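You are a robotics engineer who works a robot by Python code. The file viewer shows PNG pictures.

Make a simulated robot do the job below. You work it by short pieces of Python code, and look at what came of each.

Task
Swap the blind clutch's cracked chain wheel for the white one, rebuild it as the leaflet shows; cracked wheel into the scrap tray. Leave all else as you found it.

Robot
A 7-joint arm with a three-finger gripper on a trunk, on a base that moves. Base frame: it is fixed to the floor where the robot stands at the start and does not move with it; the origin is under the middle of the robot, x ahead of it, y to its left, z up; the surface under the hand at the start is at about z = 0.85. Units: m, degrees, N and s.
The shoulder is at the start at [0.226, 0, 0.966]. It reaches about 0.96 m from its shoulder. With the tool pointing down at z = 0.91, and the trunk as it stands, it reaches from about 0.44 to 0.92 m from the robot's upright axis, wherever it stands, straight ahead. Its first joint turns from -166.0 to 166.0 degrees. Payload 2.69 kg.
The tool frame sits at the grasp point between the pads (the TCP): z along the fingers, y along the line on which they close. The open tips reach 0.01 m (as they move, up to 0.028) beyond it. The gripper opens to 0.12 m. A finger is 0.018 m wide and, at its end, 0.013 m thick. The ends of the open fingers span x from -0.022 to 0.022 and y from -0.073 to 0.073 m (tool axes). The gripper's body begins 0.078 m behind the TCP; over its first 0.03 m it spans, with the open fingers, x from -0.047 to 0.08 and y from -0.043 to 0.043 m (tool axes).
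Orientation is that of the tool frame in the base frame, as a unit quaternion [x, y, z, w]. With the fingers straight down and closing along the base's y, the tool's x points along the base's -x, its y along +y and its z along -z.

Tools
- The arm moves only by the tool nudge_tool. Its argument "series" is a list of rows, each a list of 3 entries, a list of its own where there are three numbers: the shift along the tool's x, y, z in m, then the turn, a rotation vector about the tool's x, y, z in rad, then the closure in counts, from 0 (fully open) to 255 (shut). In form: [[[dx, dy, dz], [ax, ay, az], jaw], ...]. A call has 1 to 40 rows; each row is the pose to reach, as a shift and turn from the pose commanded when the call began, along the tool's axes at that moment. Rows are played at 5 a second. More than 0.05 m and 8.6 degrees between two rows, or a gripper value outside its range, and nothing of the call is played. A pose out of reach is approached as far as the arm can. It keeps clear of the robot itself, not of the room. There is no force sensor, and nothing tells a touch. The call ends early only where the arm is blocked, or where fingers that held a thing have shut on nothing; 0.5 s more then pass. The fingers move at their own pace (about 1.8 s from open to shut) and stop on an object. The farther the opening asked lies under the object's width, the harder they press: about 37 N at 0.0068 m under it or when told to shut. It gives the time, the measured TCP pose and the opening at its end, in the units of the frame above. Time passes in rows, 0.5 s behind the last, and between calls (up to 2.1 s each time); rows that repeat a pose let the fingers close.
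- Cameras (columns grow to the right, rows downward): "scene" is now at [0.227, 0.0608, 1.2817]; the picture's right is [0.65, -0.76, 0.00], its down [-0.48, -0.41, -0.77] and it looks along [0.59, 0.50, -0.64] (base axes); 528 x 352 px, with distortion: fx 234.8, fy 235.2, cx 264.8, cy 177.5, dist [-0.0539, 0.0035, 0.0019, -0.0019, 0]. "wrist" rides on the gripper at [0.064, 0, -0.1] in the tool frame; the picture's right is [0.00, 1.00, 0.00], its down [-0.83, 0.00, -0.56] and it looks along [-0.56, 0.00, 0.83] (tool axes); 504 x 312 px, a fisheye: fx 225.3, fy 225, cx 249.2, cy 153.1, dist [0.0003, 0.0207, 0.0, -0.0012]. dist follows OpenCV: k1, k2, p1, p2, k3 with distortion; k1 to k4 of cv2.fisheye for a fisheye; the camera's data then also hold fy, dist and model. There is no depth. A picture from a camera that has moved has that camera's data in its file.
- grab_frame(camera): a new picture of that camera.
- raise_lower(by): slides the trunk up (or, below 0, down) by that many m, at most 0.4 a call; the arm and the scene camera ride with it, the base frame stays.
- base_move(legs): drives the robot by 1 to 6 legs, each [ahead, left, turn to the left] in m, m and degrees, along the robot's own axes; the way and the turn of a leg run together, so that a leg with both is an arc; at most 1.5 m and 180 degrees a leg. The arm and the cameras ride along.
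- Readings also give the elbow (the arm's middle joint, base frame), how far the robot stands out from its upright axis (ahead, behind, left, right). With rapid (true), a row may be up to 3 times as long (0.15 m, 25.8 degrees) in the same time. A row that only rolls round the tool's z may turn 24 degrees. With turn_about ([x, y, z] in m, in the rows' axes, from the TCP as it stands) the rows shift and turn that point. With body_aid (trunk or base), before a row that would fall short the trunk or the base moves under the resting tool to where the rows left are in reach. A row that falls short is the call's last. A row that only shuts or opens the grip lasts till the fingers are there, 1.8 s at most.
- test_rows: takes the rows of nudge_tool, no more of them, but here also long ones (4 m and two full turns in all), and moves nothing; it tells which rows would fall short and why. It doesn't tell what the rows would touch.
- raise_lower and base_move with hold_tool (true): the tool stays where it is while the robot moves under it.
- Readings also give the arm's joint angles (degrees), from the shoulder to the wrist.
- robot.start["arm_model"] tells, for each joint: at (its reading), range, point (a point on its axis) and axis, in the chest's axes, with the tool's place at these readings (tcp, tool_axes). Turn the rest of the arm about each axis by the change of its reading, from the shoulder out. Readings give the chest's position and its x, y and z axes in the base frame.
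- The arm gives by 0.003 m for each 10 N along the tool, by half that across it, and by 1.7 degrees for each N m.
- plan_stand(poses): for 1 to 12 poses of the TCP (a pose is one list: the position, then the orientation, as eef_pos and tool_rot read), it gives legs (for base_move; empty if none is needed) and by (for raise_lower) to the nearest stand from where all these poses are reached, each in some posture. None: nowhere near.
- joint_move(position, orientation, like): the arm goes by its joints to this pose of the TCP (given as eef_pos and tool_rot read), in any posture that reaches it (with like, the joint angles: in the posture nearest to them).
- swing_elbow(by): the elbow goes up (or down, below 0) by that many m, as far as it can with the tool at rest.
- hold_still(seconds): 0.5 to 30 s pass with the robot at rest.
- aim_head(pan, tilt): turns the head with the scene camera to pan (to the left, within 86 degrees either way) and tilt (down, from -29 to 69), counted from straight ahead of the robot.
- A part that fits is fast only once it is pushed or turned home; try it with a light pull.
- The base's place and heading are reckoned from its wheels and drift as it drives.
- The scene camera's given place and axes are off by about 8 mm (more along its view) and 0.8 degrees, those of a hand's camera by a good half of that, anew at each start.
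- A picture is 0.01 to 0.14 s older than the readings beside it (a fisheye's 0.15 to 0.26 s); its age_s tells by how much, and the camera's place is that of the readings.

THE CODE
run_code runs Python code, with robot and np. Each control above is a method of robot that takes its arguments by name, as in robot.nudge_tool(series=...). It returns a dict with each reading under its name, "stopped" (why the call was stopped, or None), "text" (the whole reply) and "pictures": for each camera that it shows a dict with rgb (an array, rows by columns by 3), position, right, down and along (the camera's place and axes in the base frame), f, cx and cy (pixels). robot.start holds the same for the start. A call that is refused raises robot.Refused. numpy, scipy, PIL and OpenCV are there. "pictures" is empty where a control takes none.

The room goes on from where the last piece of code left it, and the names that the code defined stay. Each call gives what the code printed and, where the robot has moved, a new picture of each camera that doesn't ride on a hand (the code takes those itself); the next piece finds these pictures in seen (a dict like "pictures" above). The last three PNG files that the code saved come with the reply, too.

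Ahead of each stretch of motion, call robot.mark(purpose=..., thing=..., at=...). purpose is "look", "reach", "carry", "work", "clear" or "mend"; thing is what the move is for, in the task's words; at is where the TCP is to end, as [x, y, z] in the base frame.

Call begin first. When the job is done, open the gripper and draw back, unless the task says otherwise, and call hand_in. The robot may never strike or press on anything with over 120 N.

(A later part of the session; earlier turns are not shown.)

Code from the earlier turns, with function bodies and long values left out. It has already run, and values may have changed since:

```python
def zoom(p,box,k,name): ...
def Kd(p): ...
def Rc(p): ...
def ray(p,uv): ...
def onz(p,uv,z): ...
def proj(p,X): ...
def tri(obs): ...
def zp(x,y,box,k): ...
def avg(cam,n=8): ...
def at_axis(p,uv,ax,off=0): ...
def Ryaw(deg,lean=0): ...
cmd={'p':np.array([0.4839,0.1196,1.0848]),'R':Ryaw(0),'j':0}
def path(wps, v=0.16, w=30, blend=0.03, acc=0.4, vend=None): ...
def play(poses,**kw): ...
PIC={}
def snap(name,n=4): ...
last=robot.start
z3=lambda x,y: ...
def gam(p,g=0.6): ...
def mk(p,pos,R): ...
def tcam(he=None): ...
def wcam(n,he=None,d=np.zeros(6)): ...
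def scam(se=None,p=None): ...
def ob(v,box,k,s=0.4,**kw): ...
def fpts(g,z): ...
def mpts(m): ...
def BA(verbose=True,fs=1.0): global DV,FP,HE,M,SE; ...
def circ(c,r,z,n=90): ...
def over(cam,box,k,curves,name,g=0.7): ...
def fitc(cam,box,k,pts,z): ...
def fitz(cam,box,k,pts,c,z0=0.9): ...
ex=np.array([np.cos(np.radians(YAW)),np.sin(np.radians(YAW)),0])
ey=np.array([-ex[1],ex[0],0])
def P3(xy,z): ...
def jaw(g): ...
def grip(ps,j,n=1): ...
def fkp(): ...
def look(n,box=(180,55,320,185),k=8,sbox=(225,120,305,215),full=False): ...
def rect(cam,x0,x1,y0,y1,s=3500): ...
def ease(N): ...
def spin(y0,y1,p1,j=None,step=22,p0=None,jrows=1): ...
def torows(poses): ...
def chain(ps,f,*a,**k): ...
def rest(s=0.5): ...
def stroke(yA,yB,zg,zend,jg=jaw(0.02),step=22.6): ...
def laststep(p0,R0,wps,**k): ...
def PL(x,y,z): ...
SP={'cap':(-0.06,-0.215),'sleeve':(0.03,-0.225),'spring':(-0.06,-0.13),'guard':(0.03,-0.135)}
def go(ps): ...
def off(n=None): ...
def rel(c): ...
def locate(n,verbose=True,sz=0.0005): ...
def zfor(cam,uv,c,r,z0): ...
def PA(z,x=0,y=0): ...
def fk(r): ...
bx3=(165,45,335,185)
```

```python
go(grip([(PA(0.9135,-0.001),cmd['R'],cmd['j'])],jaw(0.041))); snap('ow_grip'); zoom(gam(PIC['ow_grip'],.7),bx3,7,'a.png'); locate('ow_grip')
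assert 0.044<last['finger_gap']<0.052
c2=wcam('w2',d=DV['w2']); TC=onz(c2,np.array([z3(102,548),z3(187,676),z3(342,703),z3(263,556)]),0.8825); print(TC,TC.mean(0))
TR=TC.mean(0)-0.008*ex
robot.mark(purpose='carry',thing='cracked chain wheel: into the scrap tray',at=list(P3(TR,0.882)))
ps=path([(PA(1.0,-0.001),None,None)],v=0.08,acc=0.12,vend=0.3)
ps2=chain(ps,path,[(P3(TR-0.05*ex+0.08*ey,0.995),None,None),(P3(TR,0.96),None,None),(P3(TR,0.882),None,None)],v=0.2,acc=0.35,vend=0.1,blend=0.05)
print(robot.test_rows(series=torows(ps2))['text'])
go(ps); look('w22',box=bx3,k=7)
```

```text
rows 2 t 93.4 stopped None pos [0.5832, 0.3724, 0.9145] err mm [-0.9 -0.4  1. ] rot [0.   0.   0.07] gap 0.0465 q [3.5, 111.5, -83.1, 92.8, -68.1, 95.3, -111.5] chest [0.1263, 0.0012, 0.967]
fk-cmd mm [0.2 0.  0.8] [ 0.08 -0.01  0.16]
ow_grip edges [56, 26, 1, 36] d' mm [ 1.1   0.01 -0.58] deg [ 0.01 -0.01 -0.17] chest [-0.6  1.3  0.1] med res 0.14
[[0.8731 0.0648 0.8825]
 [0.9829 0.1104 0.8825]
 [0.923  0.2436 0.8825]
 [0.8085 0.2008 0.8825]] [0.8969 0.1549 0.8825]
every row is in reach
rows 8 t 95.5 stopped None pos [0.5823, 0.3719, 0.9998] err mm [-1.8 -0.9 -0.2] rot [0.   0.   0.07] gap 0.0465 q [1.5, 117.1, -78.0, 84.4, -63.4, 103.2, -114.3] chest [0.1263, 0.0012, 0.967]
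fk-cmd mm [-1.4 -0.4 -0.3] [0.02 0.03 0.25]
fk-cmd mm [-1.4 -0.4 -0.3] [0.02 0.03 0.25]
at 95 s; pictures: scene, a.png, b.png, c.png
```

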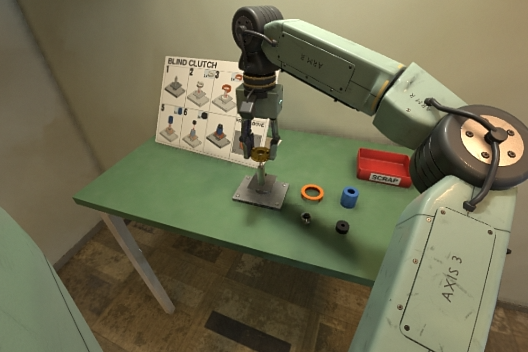

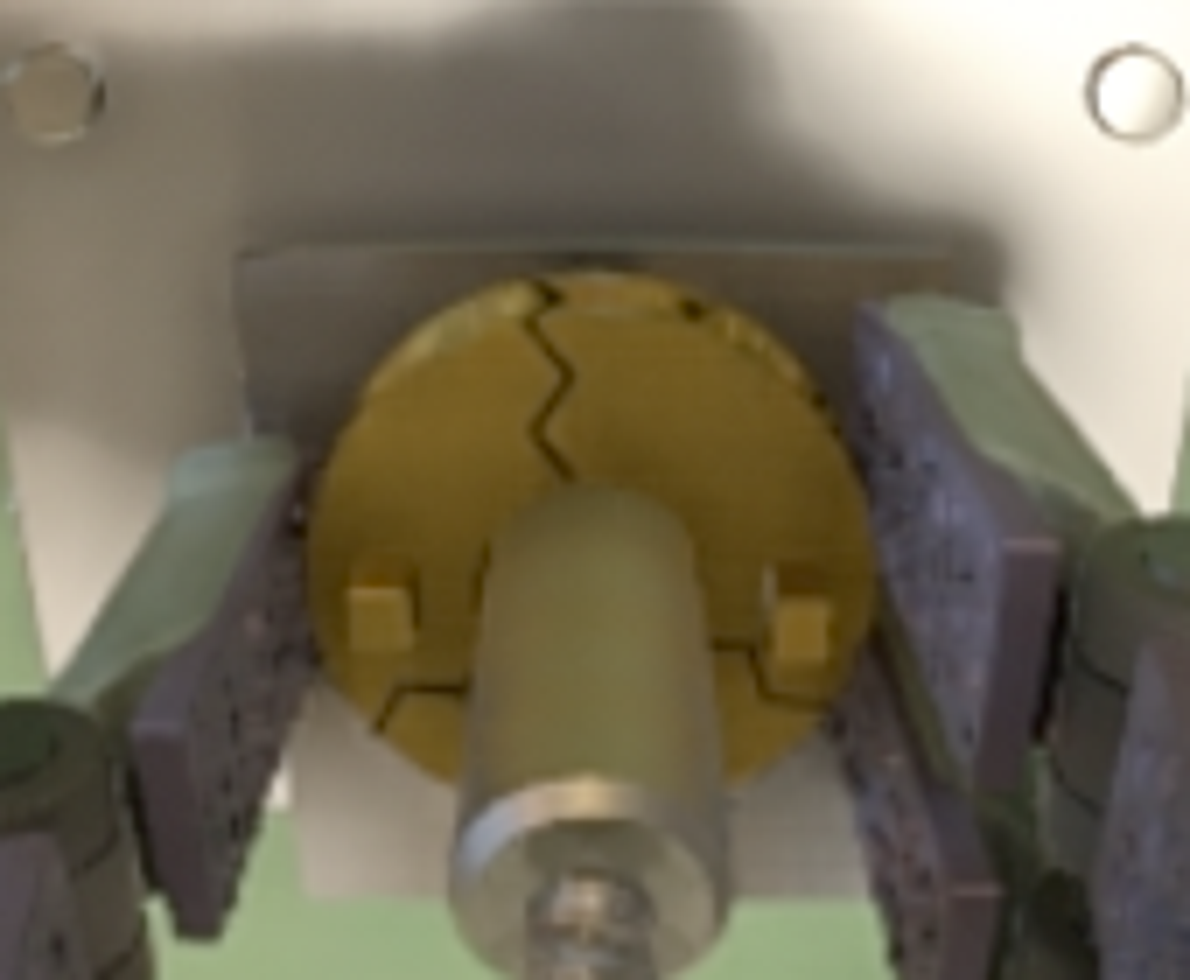

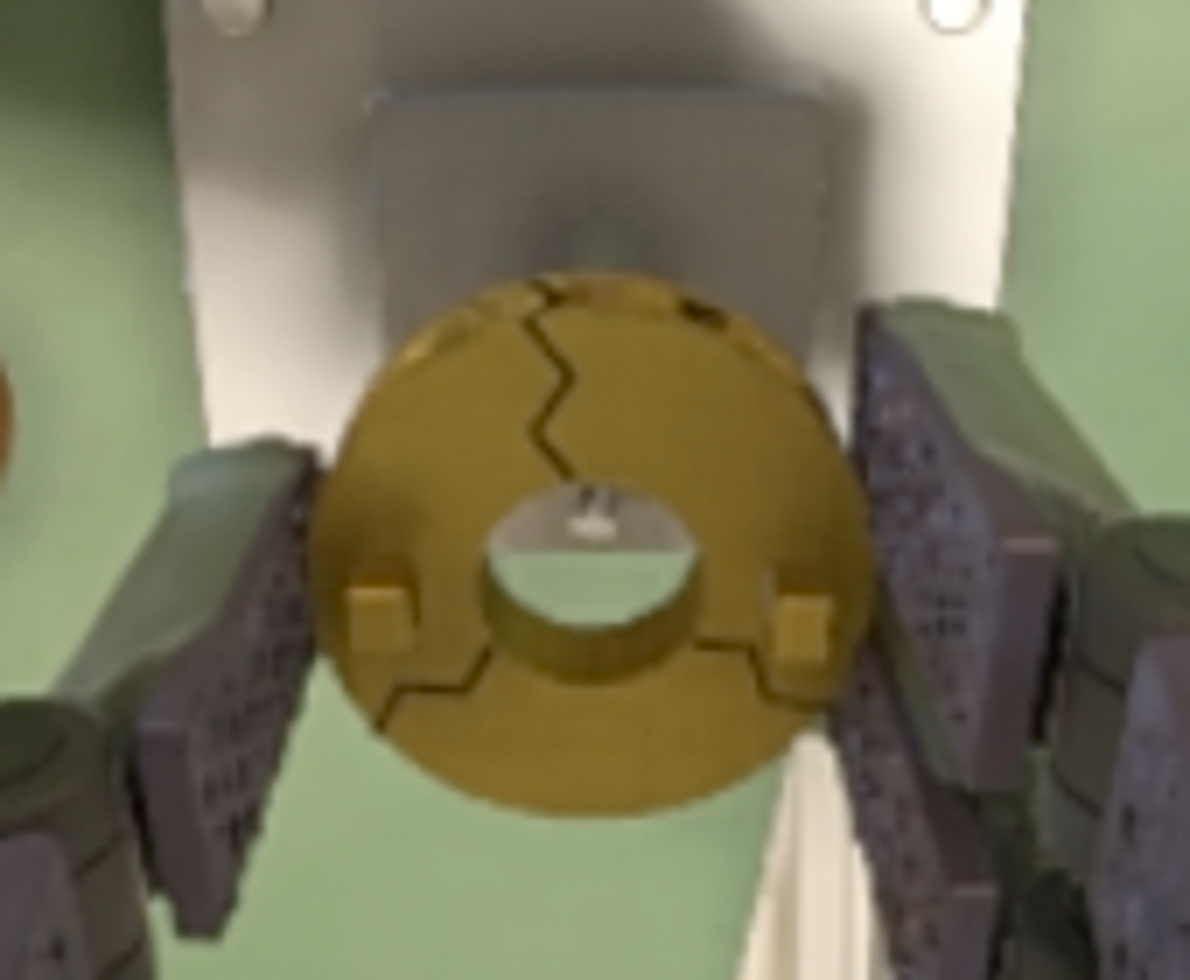

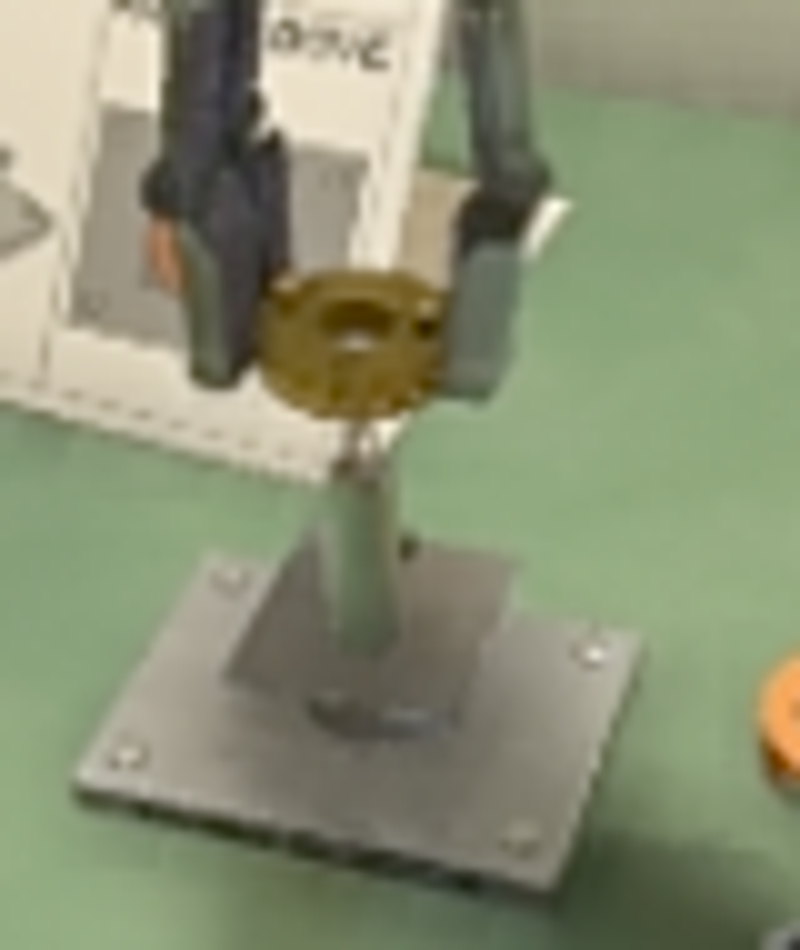

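```python
go(path([(P3(TR-0.03*ex+0.04*ey,0.995),None,None),(P3(TR,0.95),None,None),(P3(TR,0.8803),None,None)],v=0.2,acc=0.35,vend=0.1,blend=0.05))
look('w23',box=bx3,k=7,sbox=(330,110,440,210),full=True)
```

```text
rows 18 t 99.4 stopped None pos [0.8876, 0.1521, 0.8825] err mm [-1.9  0.4  2.2] rot [ 0.02 -0.11  0.07] gap 0.0465 q [8.8, 103.0, -89.0, 42.3, -81.9, 100.2, -168.8] chest [0.126, 0.0012, 0.9666]
fk-cmd mm [ 1.  -0.1  1.7] [ 0.02 -0.04  0.14]
fk-cmd mm [ 1.  -0.1  1.7] [ 0.02 -0.04  0.14]
at 99 s; pictures: scene, b.png, a.png, c.png
```

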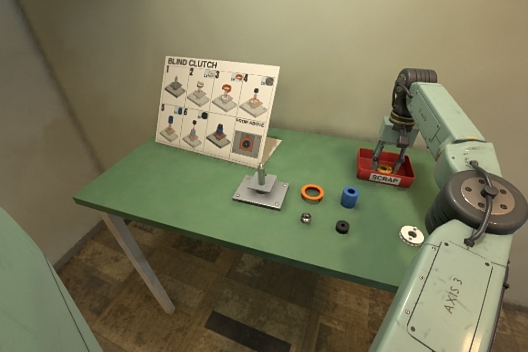

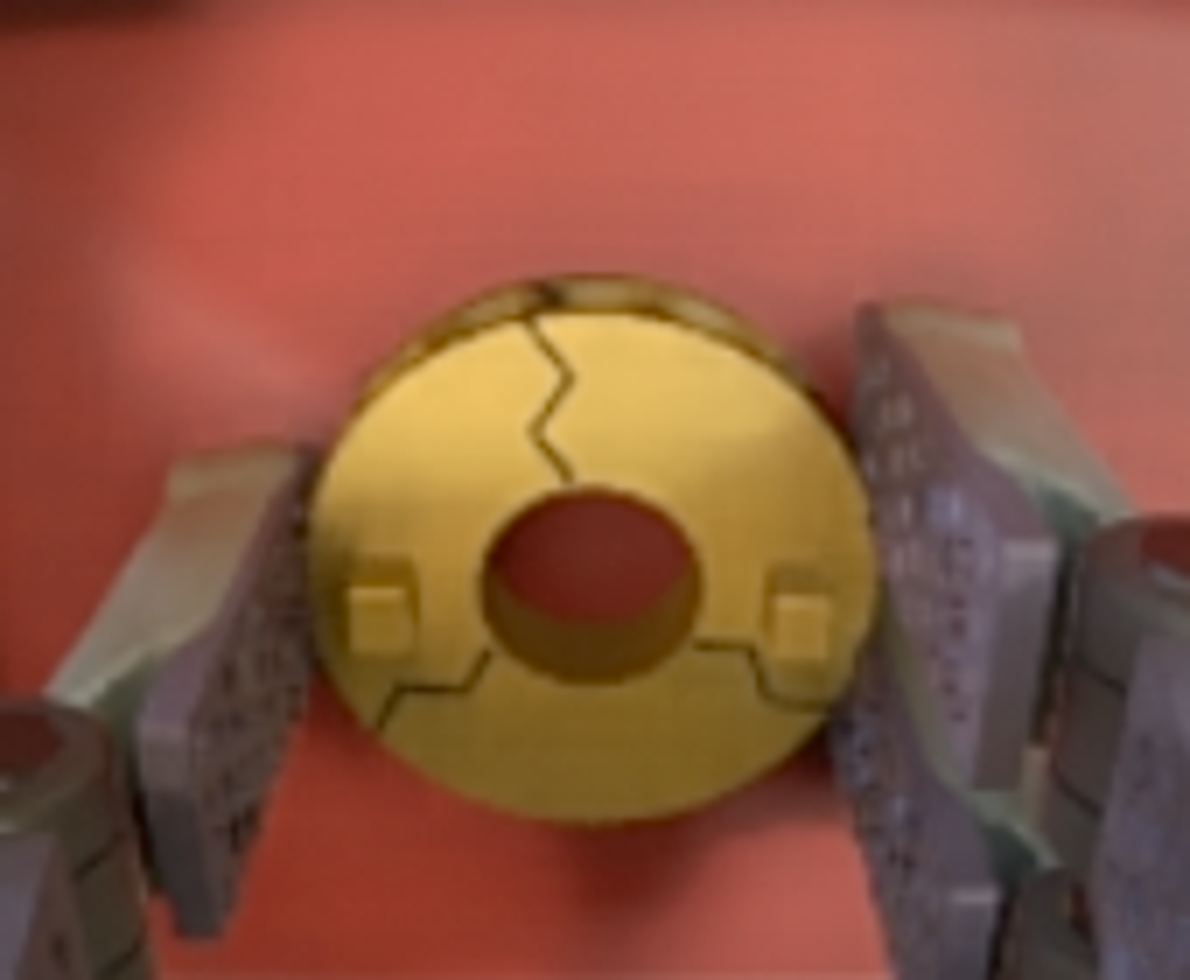

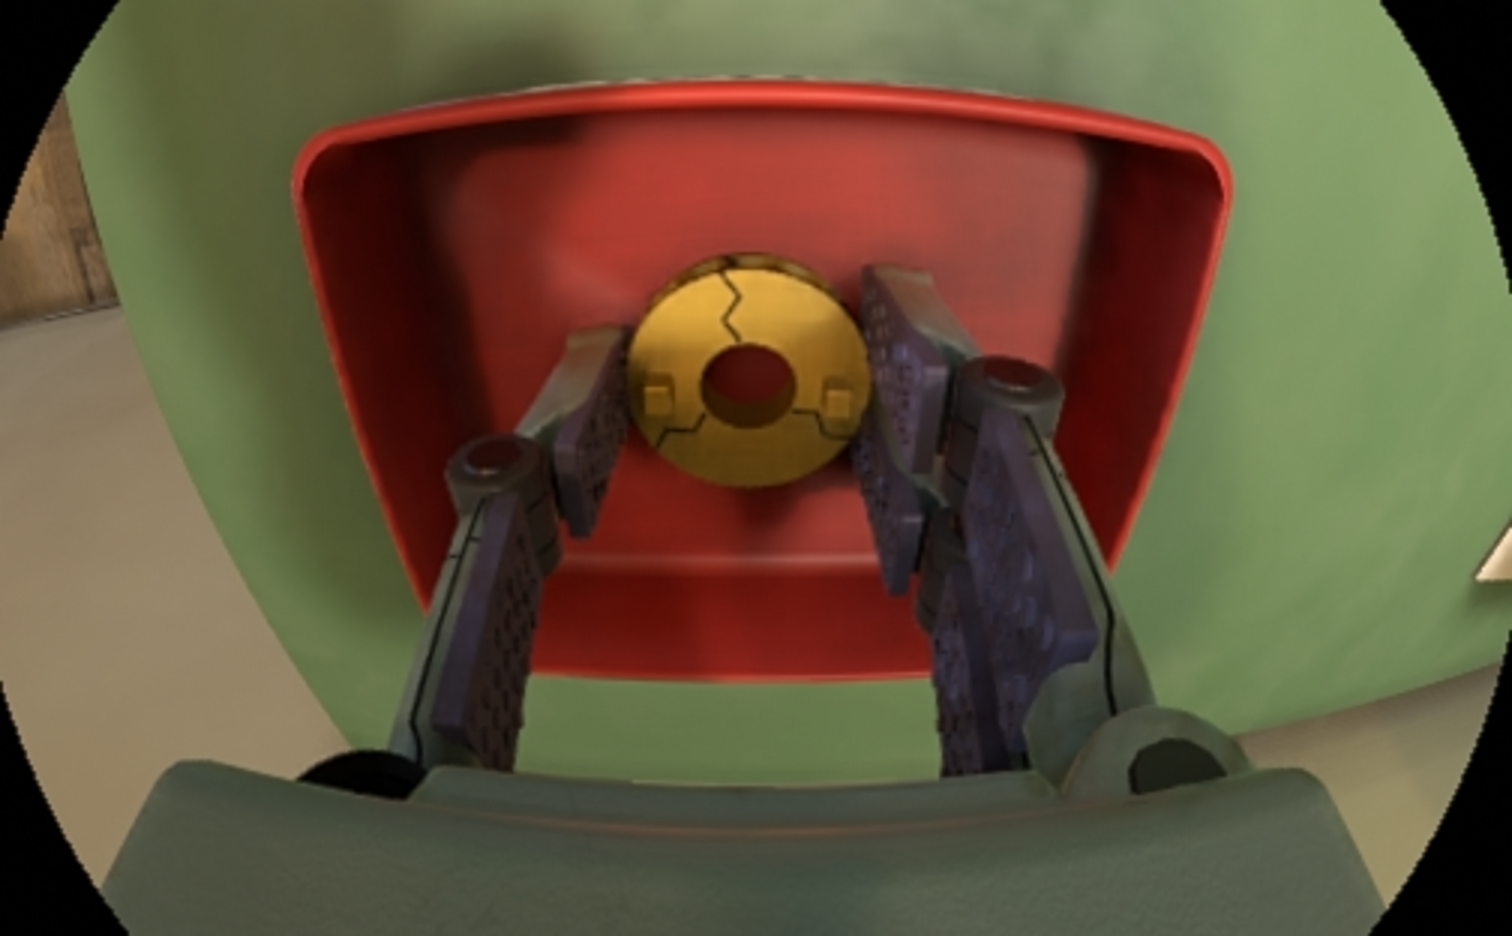

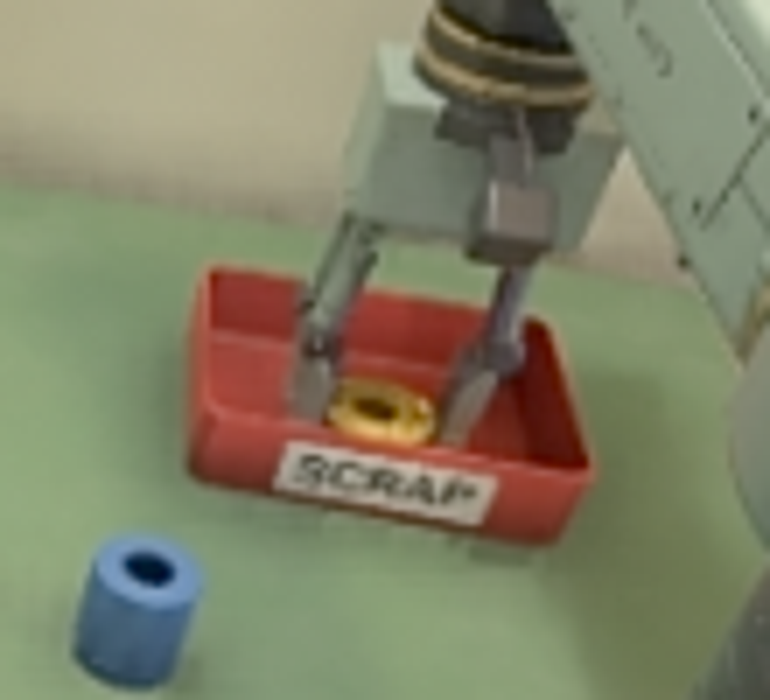

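```python
robot.mark(purpose='clear',thing='cracked chain wheel',at=list(P3(TR,0.8803)))
go(grip([],jaw(0.062)))
WH=np.array([0.6903,0.0187])
robot.mark(purpose='reach',thing='white chain wheel',at=list(P3(WH,0.878)))
go(path([(P3(TR,0.965),None,None),(P3(WH,0.955),None,jaw(0.068)),(P3(WH,0.8785),None,None)],v=0.2,acc=0.35,vend=0.08,blend=0.04))
look('w24',box=bx3,k=7,sbox=(330,140,460,270))
```

```text
rows 1 t 100.2 stopped None pos [0.8902, 0.1519, 0.8804] err mm [0.7 0.2 0.1] rot [0.   0.   0.07] gap 0.0606 q [8.9, 103.0, -89.0, 42.6, -81.9, 100.1, -168.6] chest [0.1261, 0.0012, 0.9664]
fk-cmd mm [0.7 0.4 1.5] [ 0.01 -0.12  0.14]
rows 18 t 104.3 stopped None pos [0.6895, 0.0199, 0.879] err mm [-0.8  1.2  0.5] rot [-0.09 -0.14  0.18] gap 0.0667 q [52.4, 100.7, -75.8, 106.8, -75.6, 100.2, -146.1] chest [0.1263, 0.0012, 0.9662]
fk-cmd mm [-0.3  0.1  0.9] [-0.09 -0.13  0.12]
fk-cmd mm [-0.3  0.1  0.9] [-0.09 -0.13  0.12]
at 104 s; pictures: scene, b.png, c.png
```

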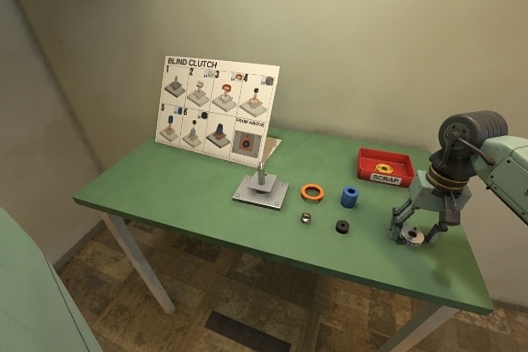

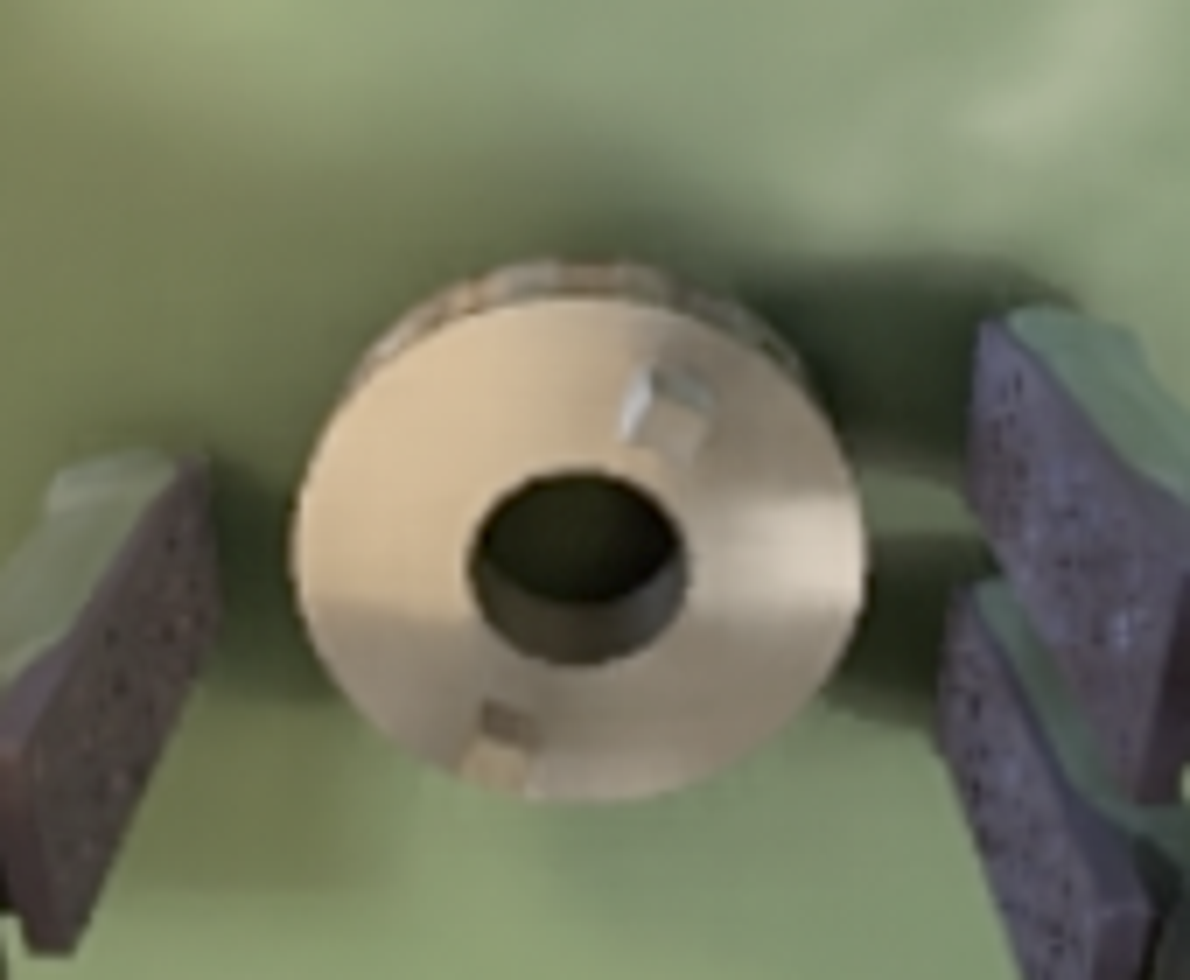

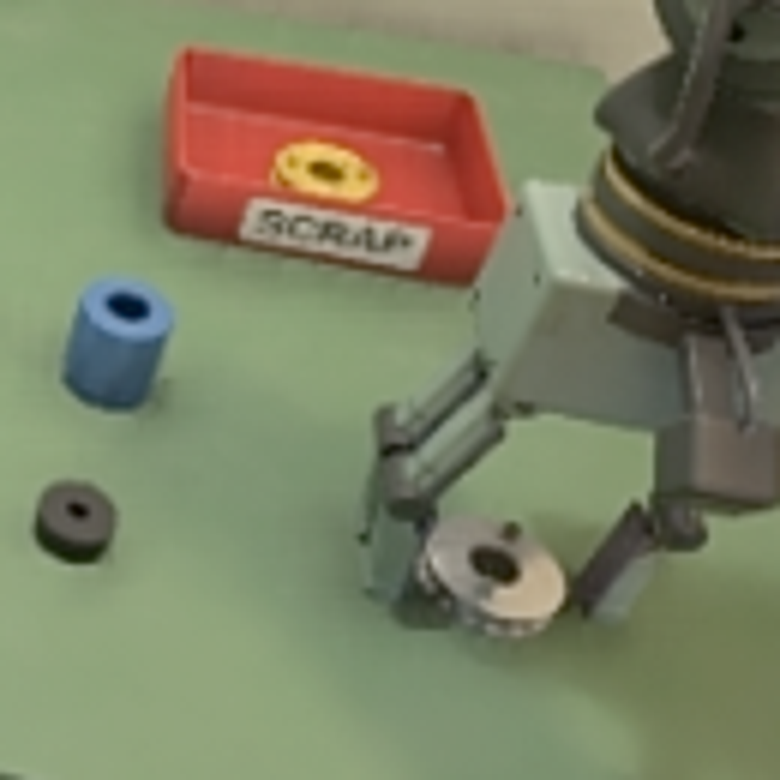

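```python
g=P3(WH,0.8778)-0.0012*ex-0.0009*ey
go(grip([(g,cmd['R'],cmd['j'])],jaw(0.041))); snap('nw_grip',10)
bx4=(200,75,300,170)
zoom(gam(PIC['nw_grip'],1),bx4,11,'a.png'); zoom(gam(PIC['w23'],1),bx4,11,'b.png')
```

```text
rows 2 t 105.6 stopped None pos [0.6885, 0.0177, 0.8774] err mm [-1.   0.3 -0.4] rot [-0.09 -0.14  0.18] gap 0.0468 q [52.6, 100.7, -75.7, 106.9, -75.6, 100.2, -146.3] chest [0.1263, 0.0012, 0.9662]
fk-cmd mm [0.1 0.3 2.1] [-0.06 -0.21  0.23]
at 106 s; pictures: scene, a.png, b.png
```

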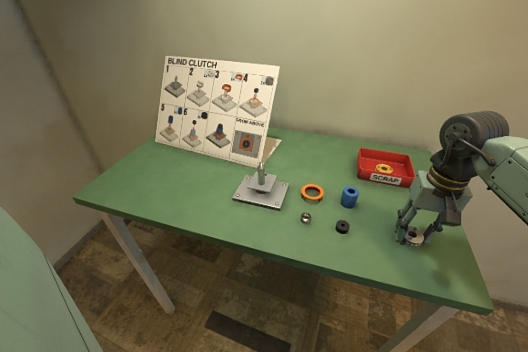

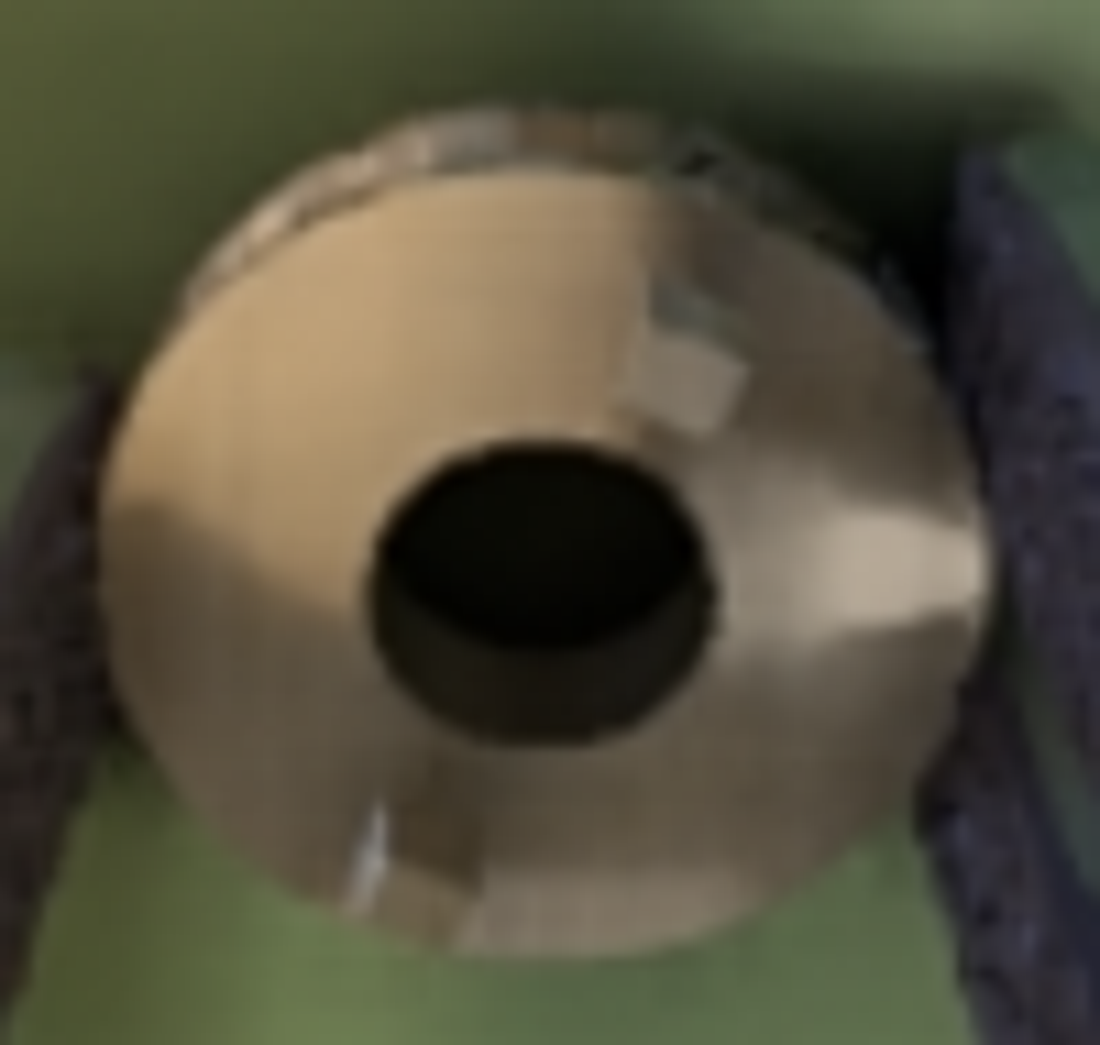

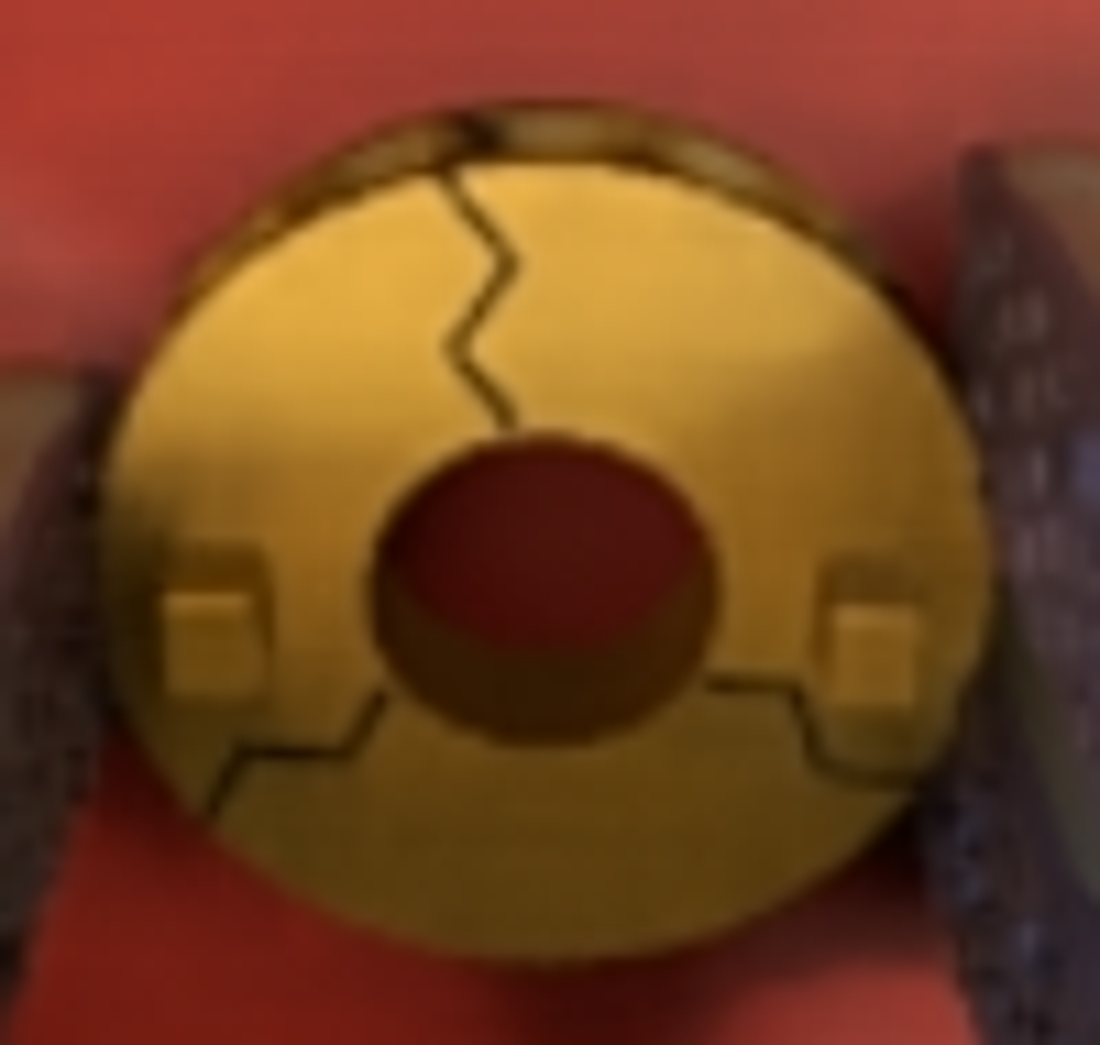

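```python
t=tcam()
def lugang(a,b,box,k,z=0.0135):
    L=onz(t,np.array([zp(*a,box,k),zp(*b,box,k)]),z); dv=Ryaw(0).apply(L[1]-L[0]); return np.degrees(np.arctan2(dv[1],dv[0])),L.mean(0),np.linalg.norm(dv)
ao=lugang((872,657),(207,645),bx4,11); an=lugang((682,382),(417,908),bx4,11); print(ao,an)
print(fitc(t,bx4,11,[(543,438),(367,595),(720,595),(543,747)],0.019))
YW=23-90-an[0]; print(YW)
robot.mark(purpose='carry',thing='white chain wheel: onto the post',at=list(PA(0.9135)))
go(path([(P3(g,0.96),Ryaw(20),None),(PL(-0.02,-0.24,1.012),Ryaw(0),None),(PA(1.012),Ryaw(YW),None),(PA(0.973),None,None)],v=0.2,w=38,acc=0.3,vend=0.08,blend=0.03))
rest(); look('w25',box=bx3,k=7); d=locate('w25')
```

```text
(np.float64(-91.16479415478834), array([-0.0014,  0.0003,  0.0135]), np.float64(0.034745045367647595)) (np.float64(-23.894430332074847), array([-0.0021,  0.0004,  0.0135]), np.float64(0.03438200751343693))
(array([-0.0013,  0.0004]), np.float64(0.009459567756383151))
-43.10556966792515
rows 21 t 110.1 stopped None pos [0.5841, 0.374, 0.9727] err mm [-0.9  0.8 -0.3] rot [0.   0.   0.18] gap 0.0468 q [2.2, 114.7, -78.9, 87.3, -65.4, 101.2, -47.2] chest [0.1257, -0.0002, 0.9672]
fk-cmd mm [-0.5 -0.8 -0.4] [ 0.01 -0.05  0.29]
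rest t 110.6 err [-0.9  0.8 -0.1] gap 0.0468 [2.2, 114.8, -78.9, 87.2, -65.4, 101.2, -47.2]
fk-cmd mm [ 0.  -0.7  0.4] [ 0.05 -0.14  0.2 ]
w25 edges [43, 2, 22, 44] d' mm [ 0.59 -0.6  -2.18] deg [-0.01  0.   -0.21] chest [-1.2 -0.1  0.3] med res 0.15
at 111 s; pictures: scene, b.png, c.png
```

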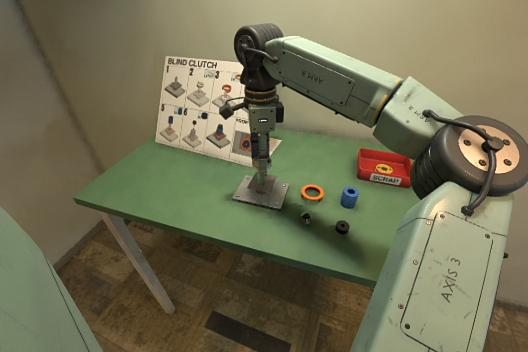

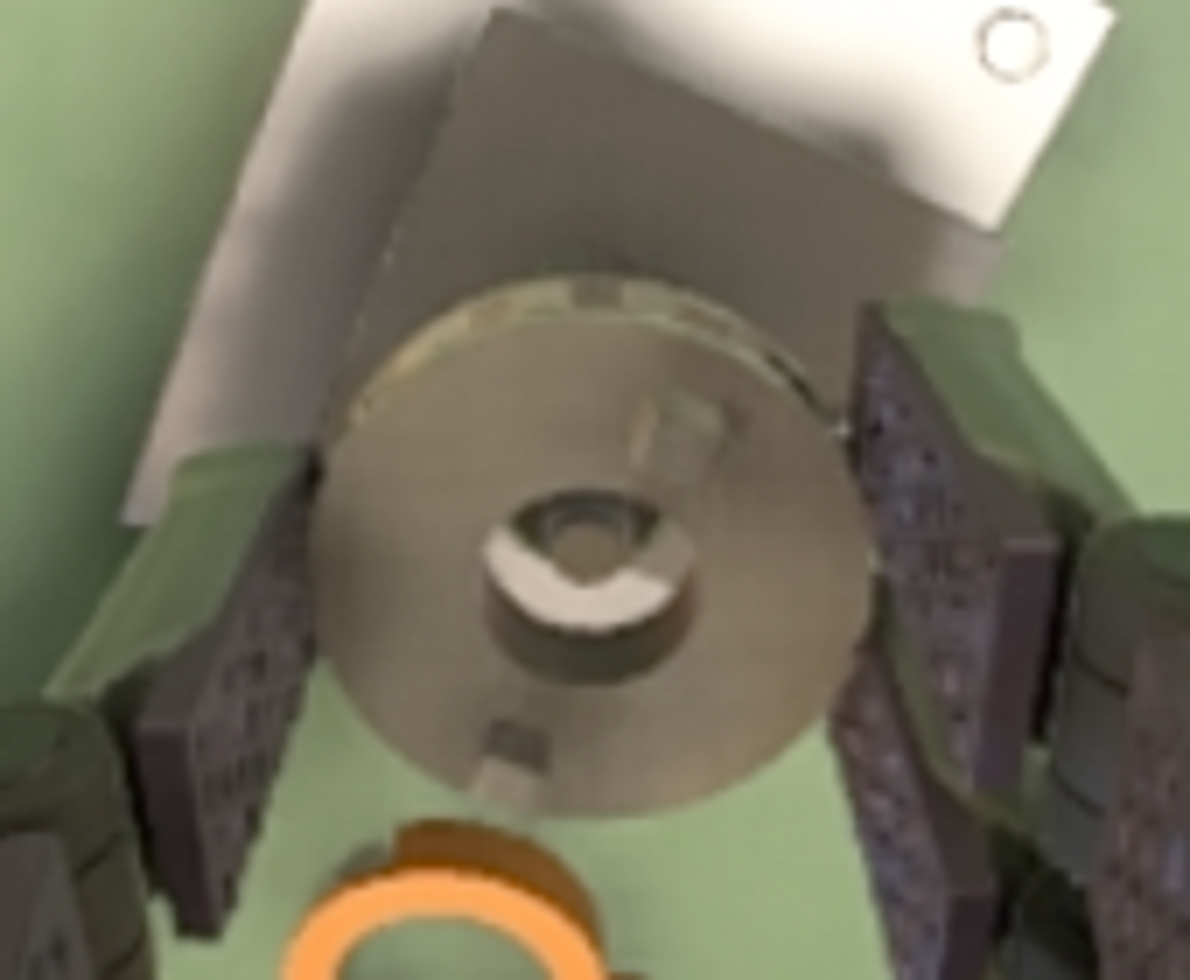

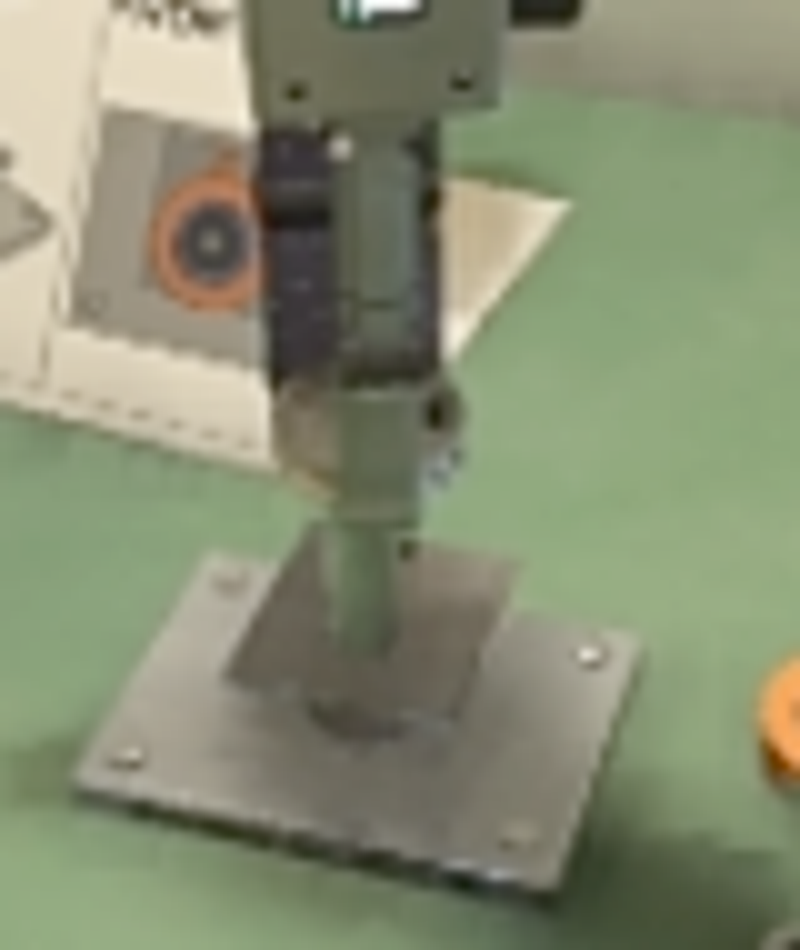

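```python
pin=onz(t,zp(587,553,bx3,7),0.973-M['zcap']); print('pin in tool',pin)
dxy=cmd['R'].apply([0.0015,-0.0003,0]); print(dxy)
p0=cmd['p']+dxy
go(path([(P3(p0,0.971),None,None),(P3(p0,0.95),None,None)],v=0.03,acc=0.1,blend=0.001))
e=fk(last)[0]-cmd['p']
if e[2]<0.003:
    go(path([(P3(p0,0.9125),None,None)],v=0.06,acc=0.15,vend=0.06))
look('w26',box=bx3,k=7); d=locate('w26')
```

```text
pin in tool [0.0011 0.0001 0.0214]
[-0.0013  0.0008  0.    ]
rows 6 t 112.2 stopped None pos [0.5828, 0.3733, 0.9494] err mm [-0.9 -0.7 -0.6] rot [ 0.11 -0.04  0.18] gap 0.0468 q [2.6, 113.1, -80.2, 89.7, -66.8, 99.0, -46.1] chest [0.1257, -0.0002, 0.9672]
fk-cmd mm [ 0.1  0.1 -0.8] [ 0.13 -0.16  0.18]
rows 7 t 113.8 stopped None pos [0.5822, 0.3733, 0.9219] err mm [-1.5 -0.7  9.4] rot [ 0.62 -1.23  0.14] gap 0.0468 q [3.5, 111.2, -81.8, 93.4, -69.5, 95.8, -44.6] chest [0.126, -0.0008, 0.9678]
fk-cmd mm [-0.2  0.6  7.1] [ 0.64 -1.26  0.24]
fk-cmd mm [-0.2  0.6  7.1] [ 0.64 -1.26  0.24]
w26 edges [36, 0, 5, 36] d' mm [ 0.04  0.32 -1.37] deg [-0.01 -0.   -0.1 ] chest [-0.9 -0.7  0.9] med res 0.12
at 114 s; pictures: scene, b.png, c.png
```

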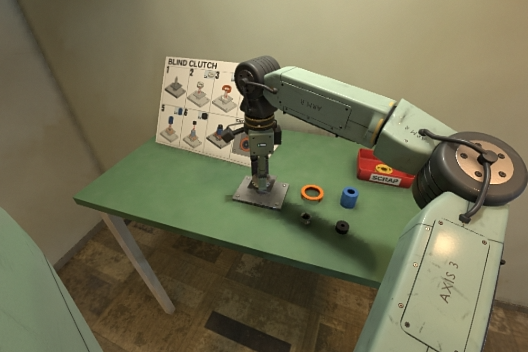

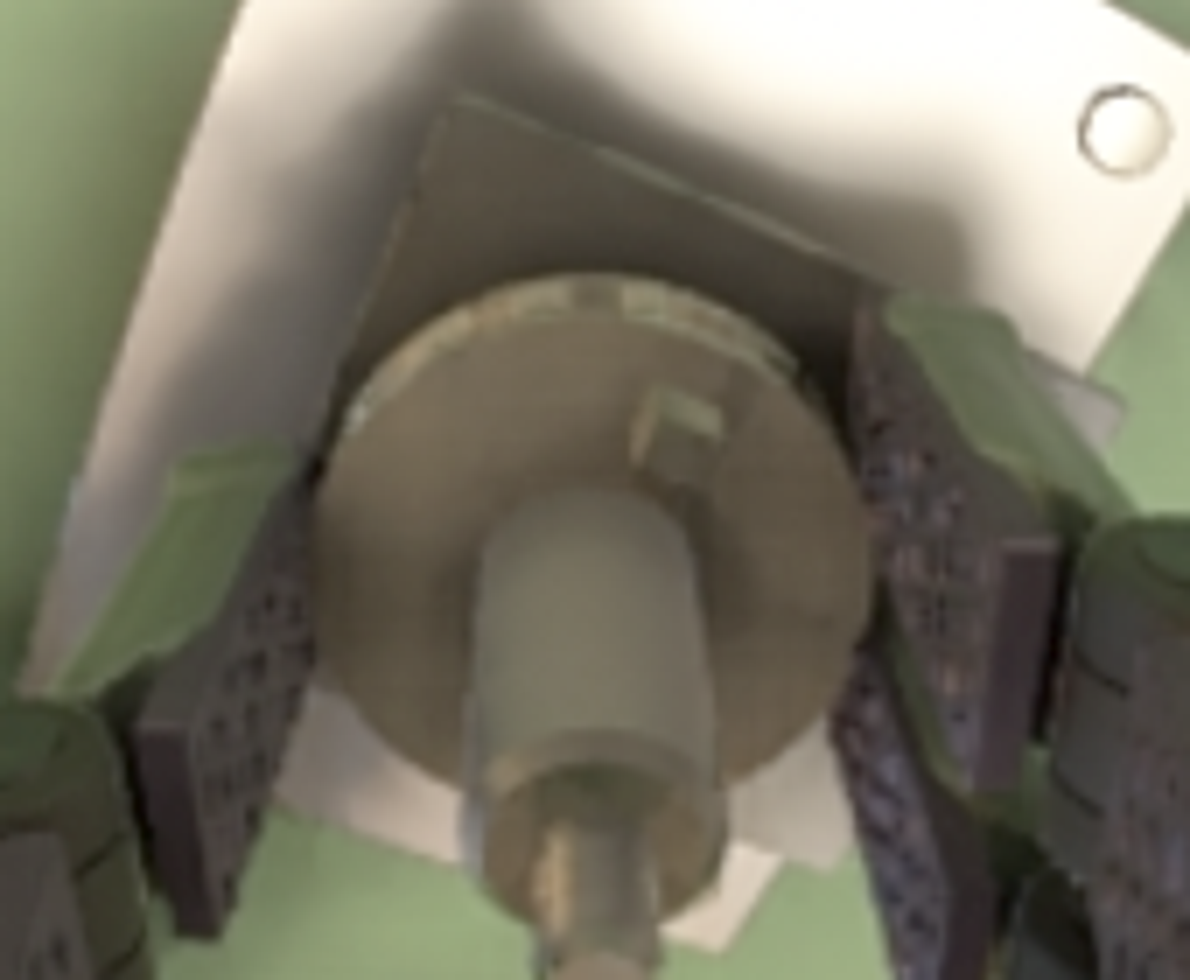

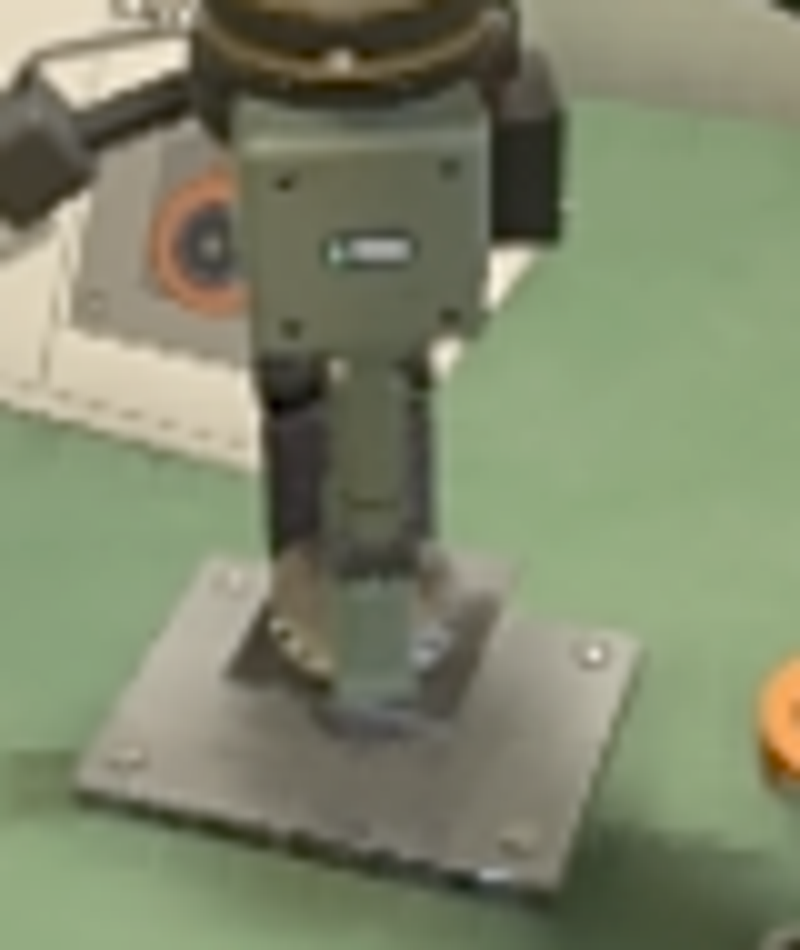

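```python
print('peg in tool',cmd['R'].inv().apply(FP['peg']-P3(p0,0.9205)))
robot.mark(purpose='mend',thing='white chain wheel: ease the finger off the peg and let the wheel slide home',at=list(P3(p0,0.921)))
go([(P3(p0,0.921),cmd['R'],cmd['j'])])
go(grip([],jaw(0.062))); rest()
look('w27',box=bx3,k=7); d=locate('w27')
```

```text
peg in tool [-0.0157  0.0329  0.0307]
rows 1 t 114.3 stopped None pos [0.5821, 0.3732, 0.9223] err mm [-1.6 -0.8  1.3] rot [ 0.24 -0.34  0.29] gap 0.0468 q [3.2, 111.3, -81.8, 92.4, -68.6, 96.6, -45.1] chest [0.1277, -0.0007, 0.9664]
fk-cmd mm [-0.2 -0.2  1.3] [ 0.16 -0.38  0.21]
rows 1 t 115.1 stopped None pos [0.5843, 0.3732, 0.9215] err mm [ 0.6 -0.8  0.5] rot [-0.17  0.19  0.18] gap 0.0609 q [3.0, 111.1, -82.0, 92.0, -68.4, 96.9, -45.3] chest [0.1277, -0.0007, 0.9668]
fk-cmd mm [ 0.2 -0.5 -0.2] [-0.17  0.07  0.19]
rest t 115.6 err [ 0.6 -0.8  0.6] gap 0.0609 [3.0, 111.1, -82.0, 91.9, -68.4, 96.9, -45.3]
fk-cmd mm [ 0.7 -0.4 -0. ] [-0.14  0.08  0.1 ]
w27 edges [23, 16, 22, 37] d' mm [ 0.43 -0.34 -1.3 ] deg [-0.08 -0.01  0.18] chest [ 0.8 -0.6 -0.1] med res 0.19
at 116 s; pictures: scene, b.png, c.png
```

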